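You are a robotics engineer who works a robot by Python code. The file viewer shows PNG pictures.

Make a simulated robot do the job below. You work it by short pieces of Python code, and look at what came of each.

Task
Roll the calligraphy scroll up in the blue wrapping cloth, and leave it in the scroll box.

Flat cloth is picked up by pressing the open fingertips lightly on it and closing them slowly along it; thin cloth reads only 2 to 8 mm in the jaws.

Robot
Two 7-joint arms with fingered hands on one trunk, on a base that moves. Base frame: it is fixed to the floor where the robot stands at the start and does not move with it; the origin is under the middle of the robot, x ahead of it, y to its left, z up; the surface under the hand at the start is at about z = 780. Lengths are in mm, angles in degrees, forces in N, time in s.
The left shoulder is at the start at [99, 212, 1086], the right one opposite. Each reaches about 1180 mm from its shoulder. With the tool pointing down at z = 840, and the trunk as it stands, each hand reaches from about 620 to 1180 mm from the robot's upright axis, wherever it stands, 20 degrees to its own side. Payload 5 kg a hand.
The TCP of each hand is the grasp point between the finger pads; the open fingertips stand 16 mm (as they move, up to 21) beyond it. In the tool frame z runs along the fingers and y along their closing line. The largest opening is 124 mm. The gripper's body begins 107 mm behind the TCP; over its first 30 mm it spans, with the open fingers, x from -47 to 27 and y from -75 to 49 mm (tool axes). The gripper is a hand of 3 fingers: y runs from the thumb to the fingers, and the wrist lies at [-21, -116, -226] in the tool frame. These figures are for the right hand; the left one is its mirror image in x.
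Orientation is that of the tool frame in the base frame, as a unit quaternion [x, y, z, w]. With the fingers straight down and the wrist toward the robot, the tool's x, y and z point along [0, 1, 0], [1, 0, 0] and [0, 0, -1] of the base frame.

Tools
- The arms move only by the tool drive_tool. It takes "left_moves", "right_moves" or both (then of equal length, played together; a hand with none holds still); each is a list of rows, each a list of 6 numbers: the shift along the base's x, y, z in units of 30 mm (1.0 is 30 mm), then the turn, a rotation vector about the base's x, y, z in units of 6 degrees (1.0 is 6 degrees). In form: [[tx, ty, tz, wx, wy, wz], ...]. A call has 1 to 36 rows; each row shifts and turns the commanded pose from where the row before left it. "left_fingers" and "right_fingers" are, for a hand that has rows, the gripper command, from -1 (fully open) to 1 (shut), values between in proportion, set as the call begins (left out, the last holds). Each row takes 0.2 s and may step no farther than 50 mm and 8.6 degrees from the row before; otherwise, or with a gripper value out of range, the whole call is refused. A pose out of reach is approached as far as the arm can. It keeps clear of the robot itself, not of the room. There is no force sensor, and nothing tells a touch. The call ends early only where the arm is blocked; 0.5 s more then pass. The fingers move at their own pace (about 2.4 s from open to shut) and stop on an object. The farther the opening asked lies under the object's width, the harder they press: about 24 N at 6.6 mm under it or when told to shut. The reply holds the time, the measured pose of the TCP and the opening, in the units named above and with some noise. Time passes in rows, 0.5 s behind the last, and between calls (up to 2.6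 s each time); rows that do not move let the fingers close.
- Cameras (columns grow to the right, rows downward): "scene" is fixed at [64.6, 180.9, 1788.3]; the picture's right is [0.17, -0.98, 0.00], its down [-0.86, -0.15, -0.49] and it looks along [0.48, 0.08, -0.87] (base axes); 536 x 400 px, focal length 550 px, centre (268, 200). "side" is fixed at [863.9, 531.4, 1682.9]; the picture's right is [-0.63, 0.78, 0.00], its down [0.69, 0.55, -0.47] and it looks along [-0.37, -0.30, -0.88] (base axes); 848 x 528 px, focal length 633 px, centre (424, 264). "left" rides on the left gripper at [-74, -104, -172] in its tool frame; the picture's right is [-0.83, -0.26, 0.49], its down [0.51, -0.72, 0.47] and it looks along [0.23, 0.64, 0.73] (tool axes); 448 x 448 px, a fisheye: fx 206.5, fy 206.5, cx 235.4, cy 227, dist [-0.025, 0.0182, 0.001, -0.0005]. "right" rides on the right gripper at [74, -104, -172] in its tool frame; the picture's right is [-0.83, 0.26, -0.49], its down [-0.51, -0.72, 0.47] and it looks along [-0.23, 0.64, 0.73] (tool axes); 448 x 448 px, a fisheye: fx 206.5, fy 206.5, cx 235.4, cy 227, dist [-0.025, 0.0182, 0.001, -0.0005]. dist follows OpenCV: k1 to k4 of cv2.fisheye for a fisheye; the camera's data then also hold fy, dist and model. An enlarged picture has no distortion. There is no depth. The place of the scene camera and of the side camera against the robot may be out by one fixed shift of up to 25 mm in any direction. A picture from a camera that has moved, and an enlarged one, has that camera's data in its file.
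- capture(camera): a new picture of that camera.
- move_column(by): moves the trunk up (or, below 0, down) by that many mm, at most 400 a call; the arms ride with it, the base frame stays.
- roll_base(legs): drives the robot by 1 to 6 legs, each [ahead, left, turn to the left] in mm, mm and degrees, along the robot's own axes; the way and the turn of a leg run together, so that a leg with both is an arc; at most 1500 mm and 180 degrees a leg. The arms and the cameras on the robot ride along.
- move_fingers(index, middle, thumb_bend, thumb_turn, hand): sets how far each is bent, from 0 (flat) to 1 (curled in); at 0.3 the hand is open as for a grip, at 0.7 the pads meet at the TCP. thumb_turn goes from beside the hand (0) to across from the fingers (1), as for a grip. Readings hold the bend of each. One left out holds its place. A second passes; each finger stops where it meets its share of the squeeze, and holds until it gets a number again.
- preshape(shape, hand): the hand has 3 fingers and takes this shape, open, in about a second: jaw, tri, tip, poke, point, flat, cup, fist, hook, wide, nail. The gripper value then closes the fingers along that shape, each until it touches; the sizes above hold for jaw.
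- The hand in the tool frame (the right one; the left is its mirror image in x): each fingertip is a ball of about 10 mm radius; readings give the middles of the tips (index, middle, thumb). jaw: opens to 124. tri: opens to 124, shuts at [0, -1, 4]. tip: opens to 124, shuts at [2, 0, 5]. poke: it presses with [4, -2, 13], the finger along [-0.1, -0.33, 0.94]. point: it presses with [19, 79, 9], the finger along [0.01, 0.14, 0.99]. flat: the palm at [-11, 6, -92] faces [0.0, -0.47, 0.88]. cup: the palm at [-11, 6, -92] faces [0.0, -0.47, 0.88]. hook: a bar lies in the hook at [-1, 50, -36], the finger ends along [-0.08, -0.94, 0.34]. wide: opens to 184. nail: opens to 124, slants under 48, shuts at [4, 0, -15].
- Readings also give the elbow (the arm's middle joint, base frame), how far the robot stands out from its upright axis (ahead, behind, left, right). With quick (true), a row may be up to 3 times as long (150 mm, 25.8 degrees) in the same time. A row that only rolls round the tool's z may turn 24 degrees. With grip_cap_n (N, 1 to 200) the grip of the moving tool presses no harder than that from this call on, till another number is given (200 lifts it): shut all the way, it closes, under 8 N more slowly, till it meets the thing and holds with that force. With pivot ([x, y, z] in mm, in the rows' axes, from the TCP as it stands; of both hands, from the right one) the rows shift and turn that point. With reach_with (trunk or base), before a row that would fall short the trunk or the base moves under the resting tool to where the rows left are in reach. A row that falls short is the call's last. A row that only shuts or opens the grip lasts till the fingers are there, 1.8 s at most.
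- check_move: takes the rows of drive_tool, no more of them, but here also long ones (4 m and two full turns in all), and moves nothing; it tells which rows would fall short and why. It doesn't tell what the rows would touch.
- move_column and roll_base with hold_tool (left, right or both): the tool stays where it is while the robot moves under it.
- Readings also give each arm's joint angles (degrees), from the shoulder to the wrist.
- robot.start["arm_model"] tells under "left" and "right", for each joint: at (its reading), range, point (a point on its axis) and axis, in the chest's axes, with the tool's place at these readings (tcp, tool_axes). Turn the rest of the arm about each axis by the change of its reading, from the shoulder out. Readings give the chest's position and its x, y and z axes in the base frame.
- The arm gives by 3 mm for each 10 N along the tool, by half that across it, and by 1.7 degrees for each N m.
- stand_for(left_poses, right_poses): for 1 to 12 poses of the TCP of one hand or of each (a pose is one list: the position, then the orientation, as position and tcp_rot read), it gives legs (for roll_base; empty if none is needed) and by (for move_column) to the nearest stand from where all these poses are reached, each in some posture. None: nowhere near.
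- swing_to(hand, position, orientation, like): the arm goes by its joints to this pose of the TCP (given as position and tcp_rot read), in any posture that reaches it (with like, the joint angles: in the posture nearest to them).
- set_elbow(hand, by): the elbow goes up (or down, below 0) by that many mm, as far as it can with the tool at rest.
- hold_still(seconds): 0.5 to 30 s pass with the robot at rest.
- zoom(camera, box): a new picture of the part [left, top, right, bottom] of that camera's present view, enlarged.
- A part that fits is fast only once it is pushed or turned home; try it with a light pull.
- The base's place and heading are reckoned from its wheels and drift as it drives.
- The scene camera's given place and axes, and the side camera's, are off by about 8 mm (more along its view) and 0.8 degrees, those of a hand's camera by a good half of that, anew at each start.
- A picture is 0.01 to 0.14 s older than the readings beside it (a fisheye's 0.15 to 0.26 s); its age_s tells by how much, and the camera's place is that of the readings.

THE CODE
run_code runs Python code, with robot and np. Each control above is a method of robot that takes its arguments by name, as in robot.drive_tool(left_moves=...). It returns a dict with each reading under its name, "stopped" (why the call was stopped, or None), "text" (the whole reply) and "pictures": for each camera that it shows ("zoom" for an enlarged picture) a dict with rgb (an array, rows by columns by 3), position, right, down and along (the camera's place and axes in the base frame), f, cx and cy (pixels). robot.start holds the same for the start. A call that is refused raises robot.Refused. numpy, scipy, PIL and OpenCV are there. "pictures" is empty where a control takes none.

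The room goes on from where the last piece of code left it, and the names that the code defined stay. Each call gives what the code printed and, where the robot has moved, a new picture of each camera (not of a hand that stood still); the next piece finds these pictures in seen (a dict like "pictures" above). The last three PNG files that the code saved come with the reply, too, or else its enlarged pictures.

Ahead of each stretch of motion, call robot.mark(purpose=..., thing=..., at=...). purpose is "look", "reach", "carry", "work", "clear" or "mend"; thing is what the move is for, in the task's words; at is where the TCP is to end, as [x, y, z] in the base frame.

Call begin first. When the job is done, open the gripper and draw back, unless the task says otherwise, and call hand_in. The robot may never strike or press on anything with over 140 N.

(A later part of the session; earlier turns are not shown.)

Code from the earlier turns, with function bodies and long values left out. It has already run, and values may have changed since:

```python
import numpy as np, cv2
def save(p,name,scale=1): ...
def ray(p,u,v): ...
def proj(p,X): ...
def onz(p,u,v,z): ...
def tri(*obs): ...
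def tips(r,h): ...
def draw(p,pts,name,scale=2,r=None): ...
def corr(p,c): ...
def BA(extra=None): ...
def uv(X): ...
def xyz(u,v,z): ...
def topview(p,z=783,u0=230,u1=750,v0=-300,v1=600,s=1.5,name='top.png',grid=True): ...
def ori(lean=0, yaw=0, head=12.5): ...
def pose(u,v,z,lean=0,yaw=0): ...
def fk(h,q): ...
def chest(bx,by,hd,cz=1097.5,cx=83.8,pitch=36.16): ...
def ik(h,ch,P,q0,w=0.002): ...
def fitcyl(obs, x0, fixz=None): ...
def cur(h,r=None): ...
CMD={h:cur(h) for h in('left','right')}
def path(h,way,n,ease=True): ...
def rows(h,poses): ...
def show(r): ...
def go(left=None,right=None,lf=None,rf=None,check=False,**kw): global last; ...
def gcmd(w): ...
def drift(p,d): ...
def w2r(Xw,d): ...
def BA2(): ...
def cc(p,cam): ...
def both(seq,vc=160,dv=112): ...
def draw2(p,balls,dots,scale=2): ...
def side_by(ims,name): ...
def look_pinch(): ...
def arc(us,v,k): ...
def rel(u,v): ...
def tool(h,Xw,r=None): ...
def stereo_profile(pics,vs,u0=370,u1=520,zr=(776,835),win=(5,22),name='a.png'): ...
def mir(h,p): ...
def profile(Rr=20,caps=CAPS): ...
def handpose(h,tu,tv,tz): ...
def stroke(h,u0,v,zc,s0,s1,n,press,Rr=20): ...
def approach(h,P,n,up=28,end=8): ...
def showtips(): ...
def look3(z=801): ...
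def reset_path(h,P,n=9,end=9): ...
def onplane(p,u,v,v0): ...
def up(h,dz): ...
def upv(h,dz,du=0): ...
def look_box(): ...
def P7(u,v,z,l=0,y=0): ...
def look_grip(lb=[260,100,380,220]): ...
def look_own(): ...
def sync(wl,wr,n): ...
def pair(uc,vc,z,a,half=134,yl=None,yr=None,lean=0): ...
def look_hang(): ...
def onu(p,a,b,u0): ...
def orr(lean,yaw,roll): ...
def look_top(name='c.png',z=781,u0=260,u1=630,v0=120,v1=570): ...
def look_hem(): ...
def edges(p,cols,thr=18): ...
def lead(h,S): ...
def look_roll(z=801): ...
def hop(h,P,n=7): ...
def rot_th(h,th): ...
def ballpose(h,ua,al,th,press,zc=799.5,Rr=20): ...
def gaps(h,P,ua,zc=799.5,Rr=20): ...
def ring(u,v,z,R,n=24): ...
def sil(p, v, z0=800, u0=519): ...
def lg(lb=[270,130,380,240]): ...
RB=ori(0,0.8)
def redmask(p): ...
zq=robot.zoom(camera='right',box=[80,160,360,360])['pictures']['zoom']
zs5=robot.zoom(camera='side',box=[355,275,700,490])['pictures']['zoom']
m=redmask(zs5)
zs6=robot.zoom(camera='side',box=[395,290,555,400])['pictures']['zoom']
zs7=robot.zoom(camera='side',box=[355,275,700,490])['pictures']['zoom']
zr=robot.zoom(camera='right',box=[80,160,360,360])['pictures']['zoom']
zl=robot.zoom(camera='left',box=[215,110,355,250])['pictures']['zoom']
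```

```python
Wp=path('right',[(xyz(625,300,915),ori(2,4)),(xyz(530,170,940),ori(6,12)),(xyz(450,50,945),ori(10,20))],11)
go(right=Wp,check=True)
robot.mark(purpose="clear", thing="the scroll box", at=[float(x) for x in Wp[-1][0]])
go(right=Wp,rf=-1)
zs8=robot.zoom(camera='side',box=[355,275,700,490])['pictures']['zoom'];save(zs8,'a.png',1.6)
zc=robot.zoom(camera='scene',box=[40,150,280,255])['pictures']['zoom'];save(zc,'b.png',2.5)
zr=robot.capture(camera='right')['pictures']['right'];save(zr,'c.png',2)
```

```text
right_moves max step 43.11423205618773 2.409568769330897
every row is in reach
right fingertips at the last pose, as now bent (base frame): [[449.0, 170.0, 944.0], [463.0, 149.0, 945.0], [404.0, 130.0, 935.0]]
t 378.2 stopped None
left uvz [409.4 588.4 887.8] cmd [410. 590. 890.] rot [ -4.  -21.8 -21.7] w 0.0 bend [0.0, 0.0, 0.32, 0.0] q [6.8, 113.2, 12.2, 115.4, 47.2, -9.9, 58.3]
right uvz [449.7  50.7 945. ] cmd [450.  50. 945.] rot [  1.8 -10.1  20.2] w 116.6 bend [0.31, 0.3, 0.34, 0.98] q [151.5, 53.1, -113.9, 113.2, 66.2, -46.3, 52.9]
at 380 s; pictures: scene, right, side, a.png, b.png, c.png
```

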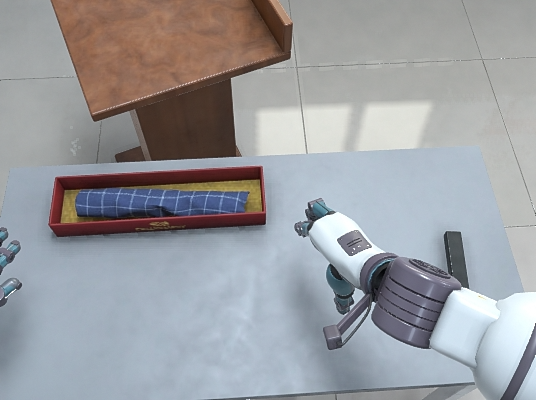

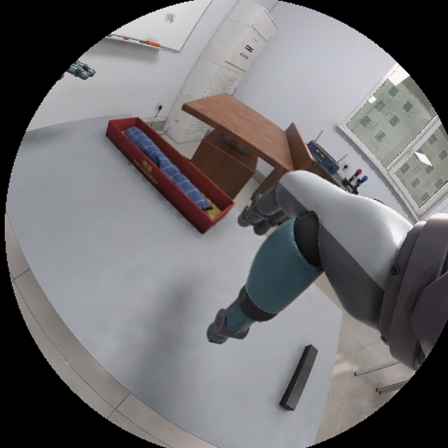

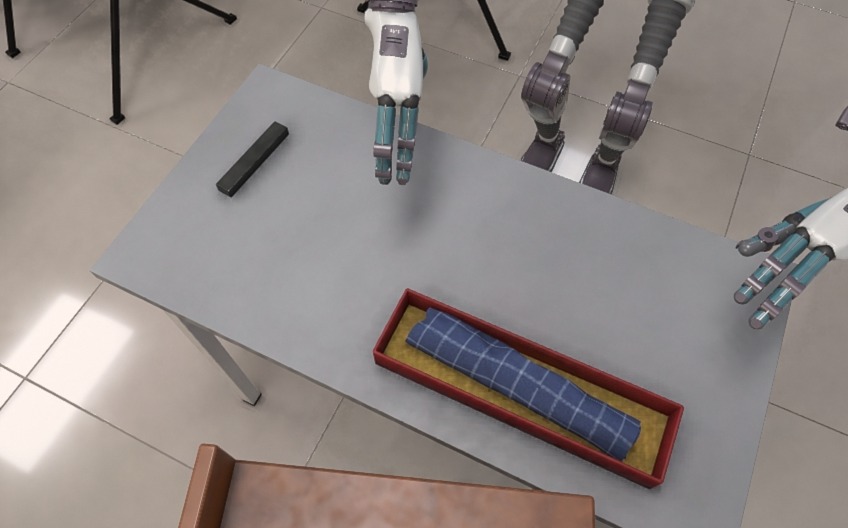

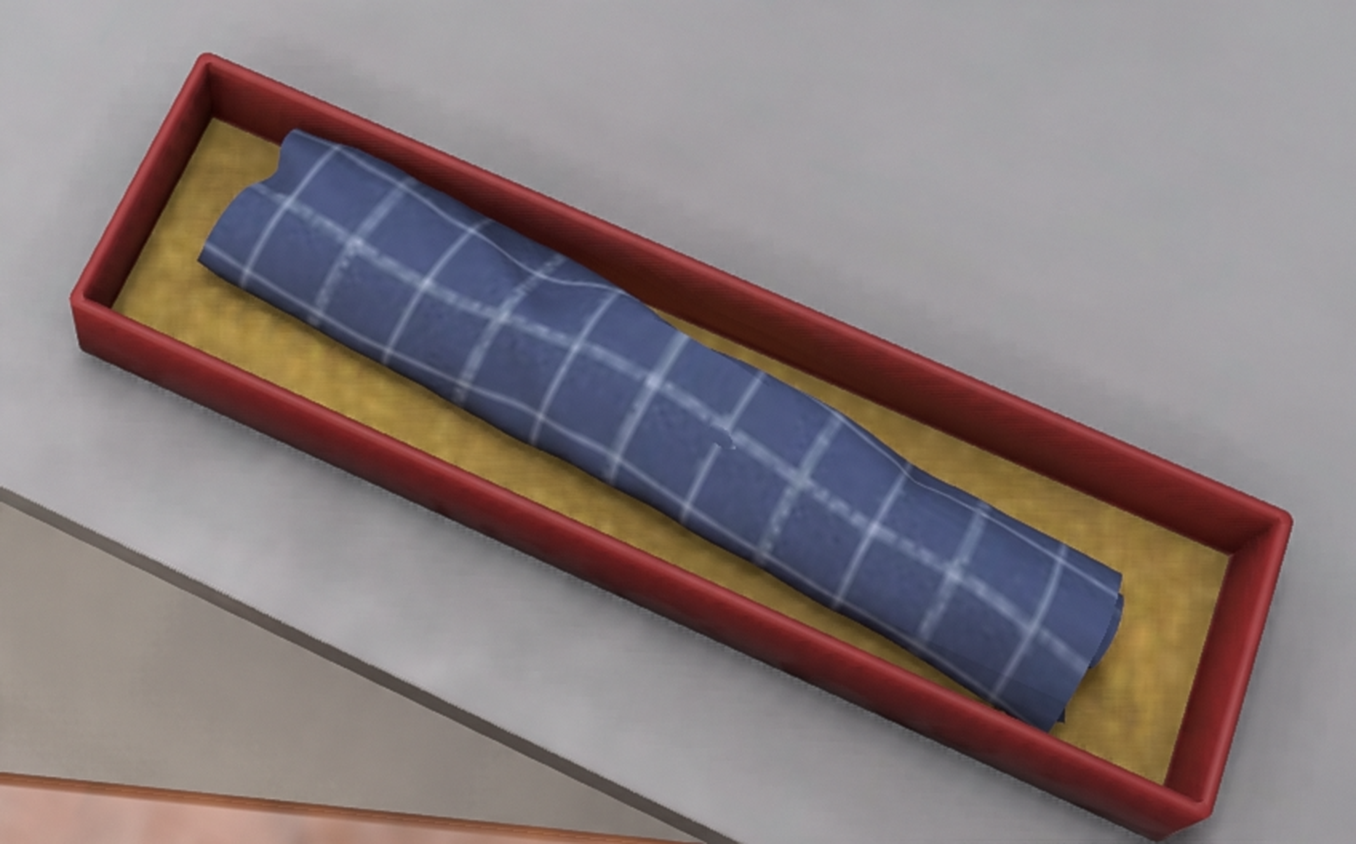

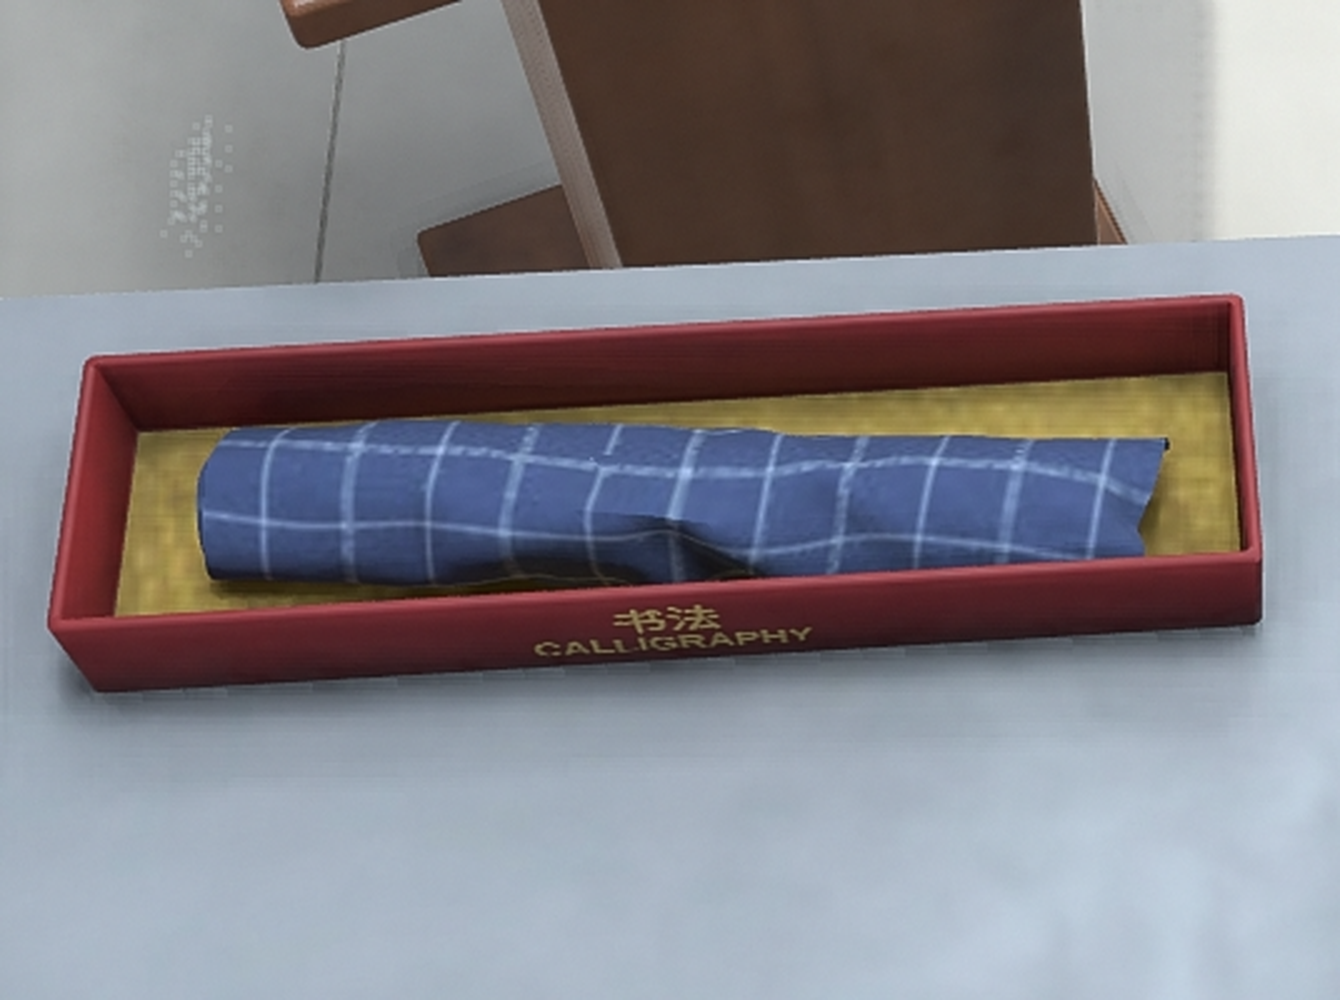

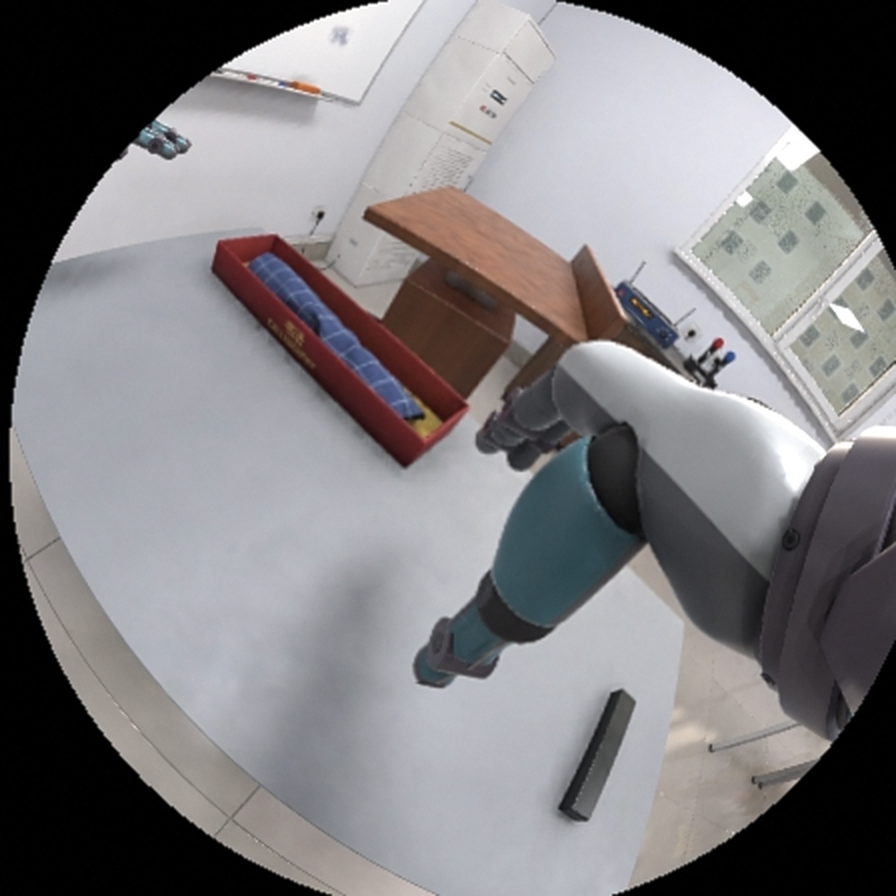

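```python
ps=cc(zs8,'side');pc=cc(zc,'scene')
side_by([topview(ps,z=806,u0=580,u1=740,v0=120,v1=560,s=2,name=None),topview(pc,z=806,u0=580,u1=740,v0=120,v1=560,s=2,name=None)],'c.png')
zr=robot.zoom(camera='right',box=[115,115,235,235])['pictures']['zoom'];save(zr,'a.png',2.4)
zr2=robot.zoom(camera='right',box=[180,180,225,225])['pictures']['zoom'];save(zr2,'b.png',2)
# grid crossings seen in both fixed cameras: (side px at 1.6x), (scene px at 2.5x)
pairs={'thick1':((292,197),(1105,470)),'thick2':((355,243),(1017,463)),'thick3':((428,284),(932,462)),'thick4':((505,316),(850,464)),'thick5':((580,345),(770,470)),'thick6':((655,381),(685,472)),'thick8':((800,478),(522,460)),'thick9':((875,528),(440,452)),'thick10':((956,573),(358,450)),'thick11':((1035,627),(272,445)),
'thin1':((336,149),(1092,557)),'thin2':((405,184),(1003,549)),'thin3':((476,230),(920,538)),'thin4':((540,275),(838,540)),'thin5':((618,292),(757,553)),'thin8':((838,415),(507,532)),'thin9':((908,470),(430,525)),'thin10':((982,512),(348,527)),'thin11':((1060,553),(264,524))}
for k,(s_,c_) in pairs.items():
    X,e=tri((ps,s_[0]/1.6,s_[1]/1.6),(pc,c_[0]/2.5,c_[1]/2.5));print(k,np.round(uv(X),1),e)
```

```text
thick1 [647.4 186.5 827.1] [1.0, 1.0]
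thick2 [652.7 215.6 825.9] [0.4, 0.4]
thick3 [655.1 245.2 824.9] [0.4, 0.4]
thick4 [654.7 274.1 826.4] [0.1, 0.1]
thick5 [653.3 301.9 827. ] [0.2, 0.2]
thick6 [654.  330.7 827.1] [0.3, 0.3]
thick8 [663.2 388.1 824.3] [0.3, 0.3]
thick9 [668.1 416.9 823.7] [0.3, 0.3]
thick10 [670.5 446.  823.2] [0.1, 0.1]
thick11 [675.4 476.3 821.1] [0.4, 0.4]
thin1 [619.1 191.5 816.6] [0.4, 0.4]
thin2 [622.  221.3 820.2] [0.3, 0.3]
thin3 [627.3 250.8 820.5] [0.7, 0.7]
thin4 [630.9 278.8 815.4] [0.2, 0.2]
thin5 [625.8 306.4 818. ] [0.1, 0.1]
thin8 [635.8 392.  822.3] [0.1, 0.1]
thin9 [642.2 420.3 818.1] [0.4, 0.4]
thin10 [644.1 448.6 815.8] [0.2, 0.2]
thin11 [646.2 477.1 816.7] [0.5, 0.5]
at 383 s; pictures: c.png, a.png, b.png
```

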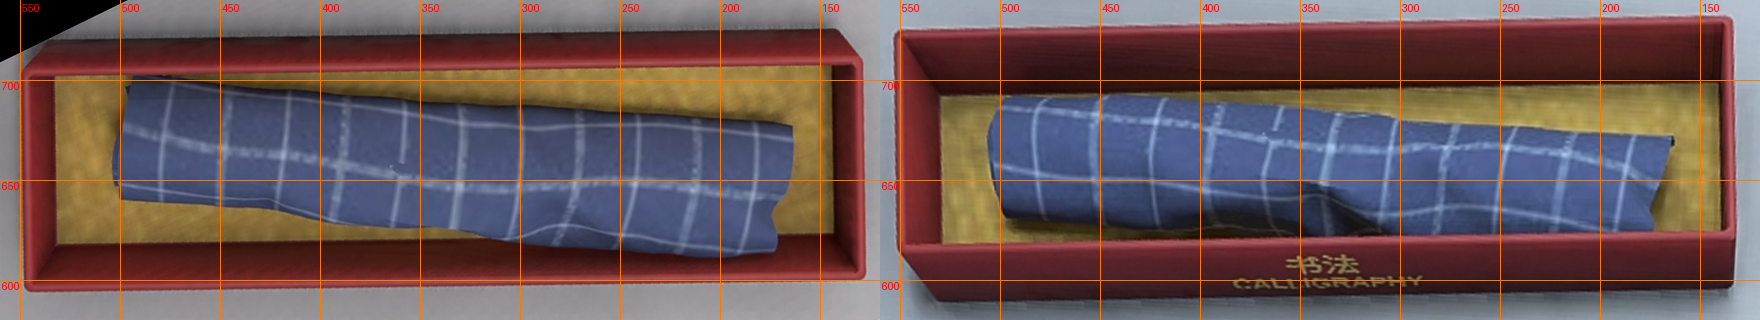

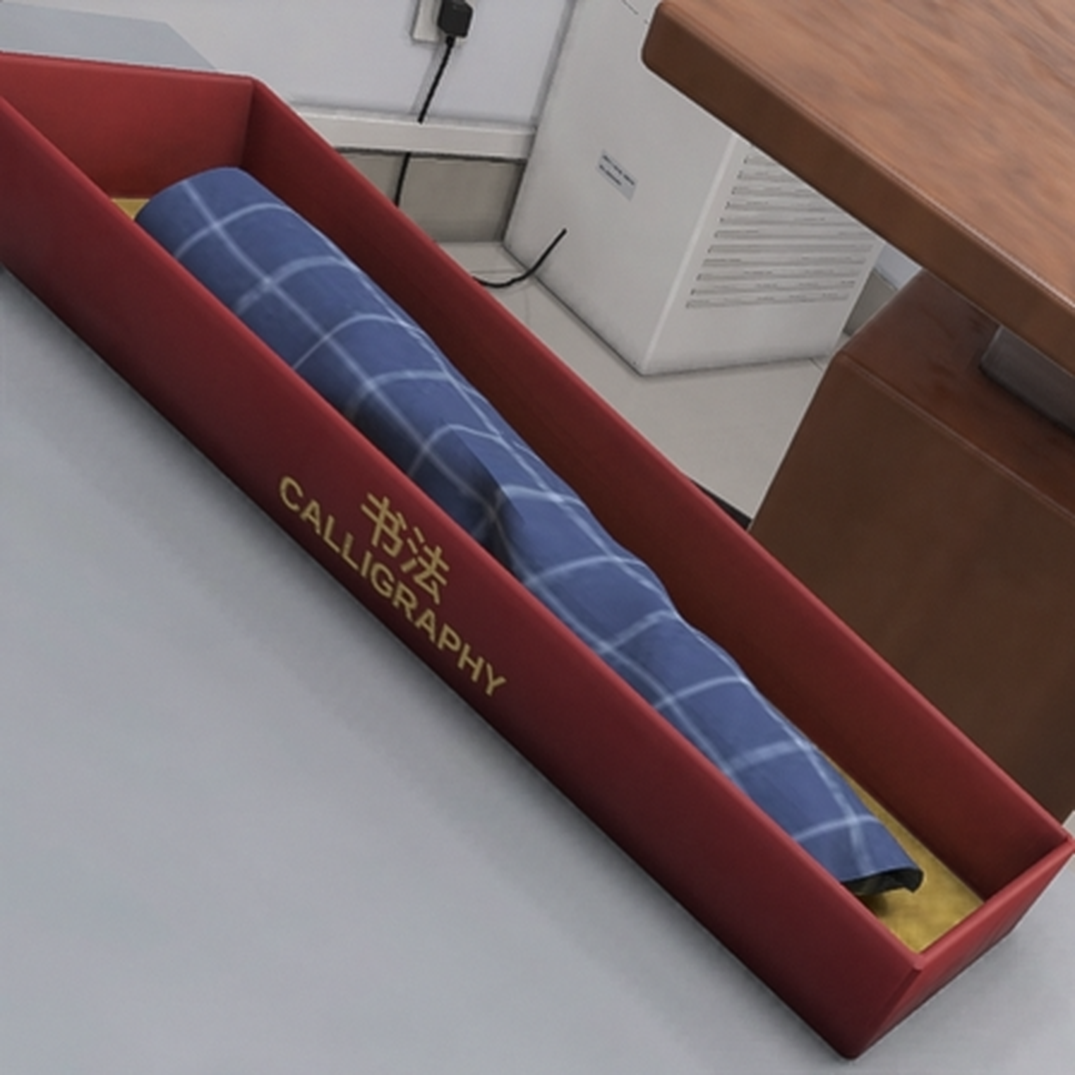

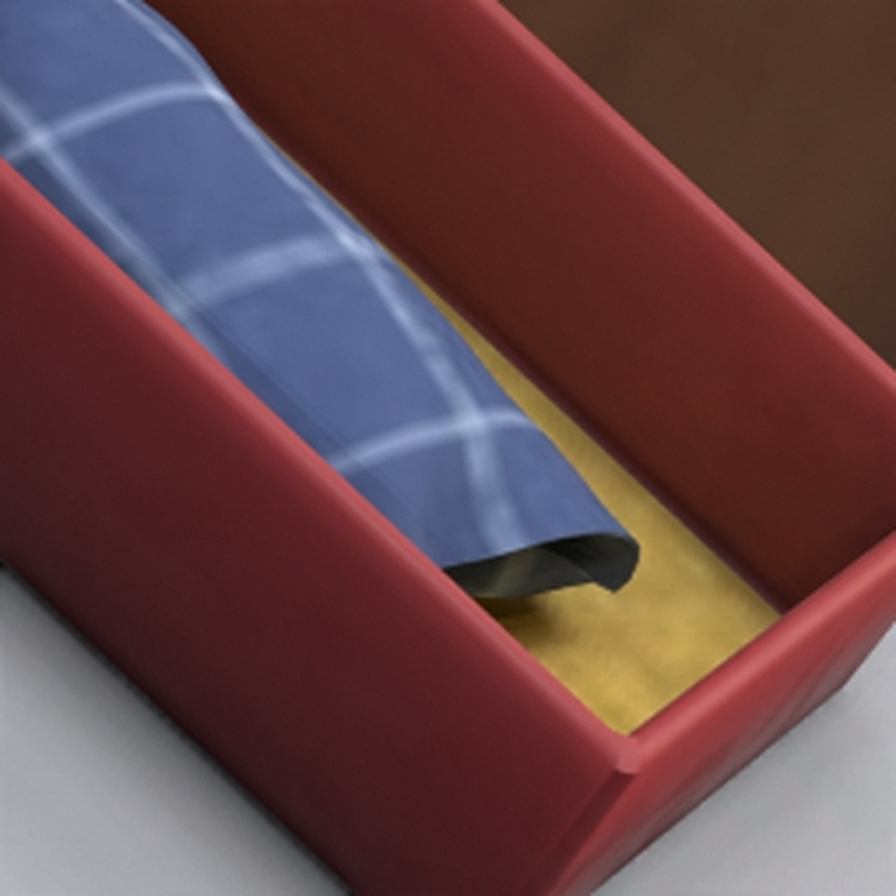

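```python
robot.mark(purpose="clear", thing="the scroll box", at=[float(x) for x in CMD['left'][0]])
last=robot.preshape(shape='jaw',hand='left'); show(last)
zs9=robot.zoom(camera='side',box=[355,275,700,490])['pictures']['zoom'];save(zs9,'a.png',1.6)
print(np.abs(np.asarray(zs9['rgb']).astype(float)-np.asarray(zs8['rgb']).astype(float)).mean())
```

```text
t 383.9 stopped None
left uvz [409.4 588.6 887.3] cmd [410. 590. 890.] rot [ -3.9 -21.8 -21.8] w 118.0 bend [0.3, 0.27, 0.32, 0.93] q [6.8, 113.2, 12.1, 115.4, 47.2, -9.9, 58.3]
right uvz [449.4  50.  944. ] cmd [450.  50. 945.] rot [ 1.7 -9.7 20.2] w 116.6 bend [0.31, 0.3, 0.34, 0.98] q [151.5, 53.0, -113.9, 113.1, 66.4, -46.4, 52.8]
0.8267775038117019
at 384 s; pictures: scene, left, side, a.png
```

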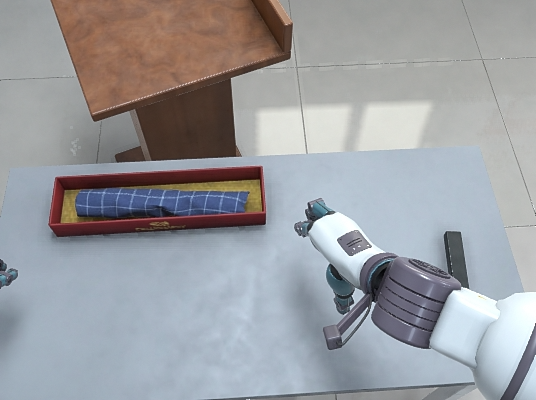

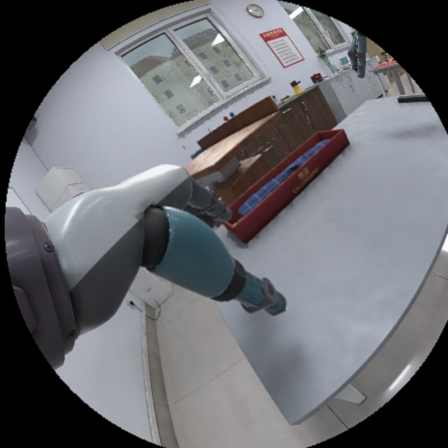

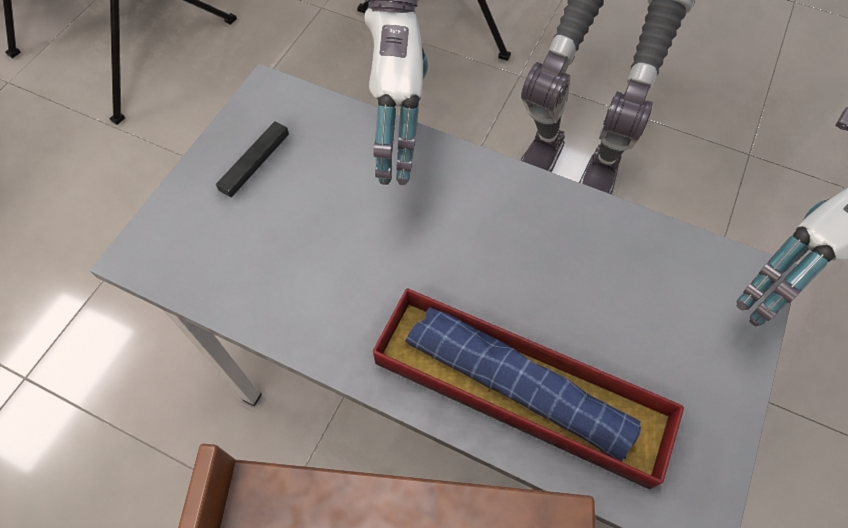

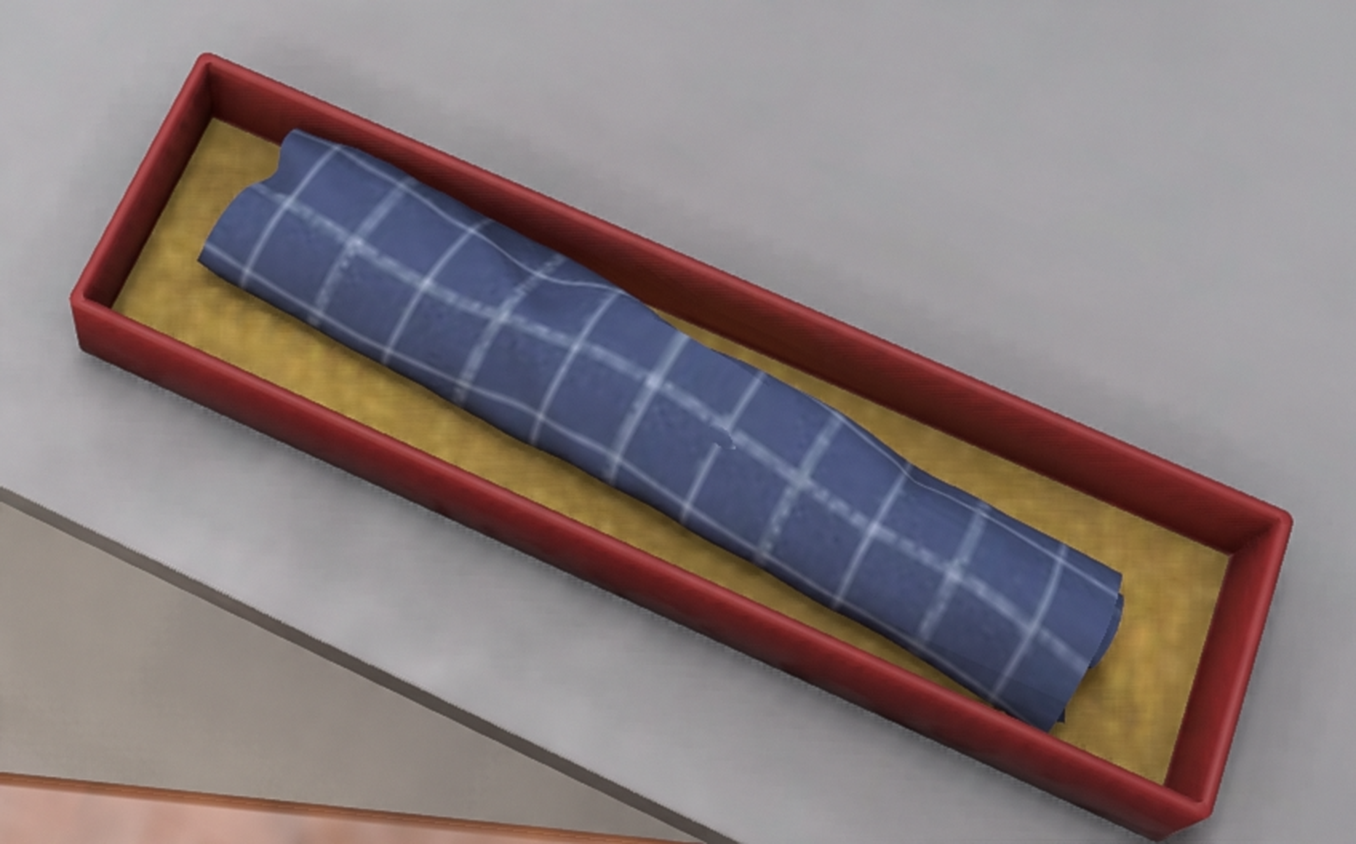

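Request:
hand_in()

```text
Handed in.
```

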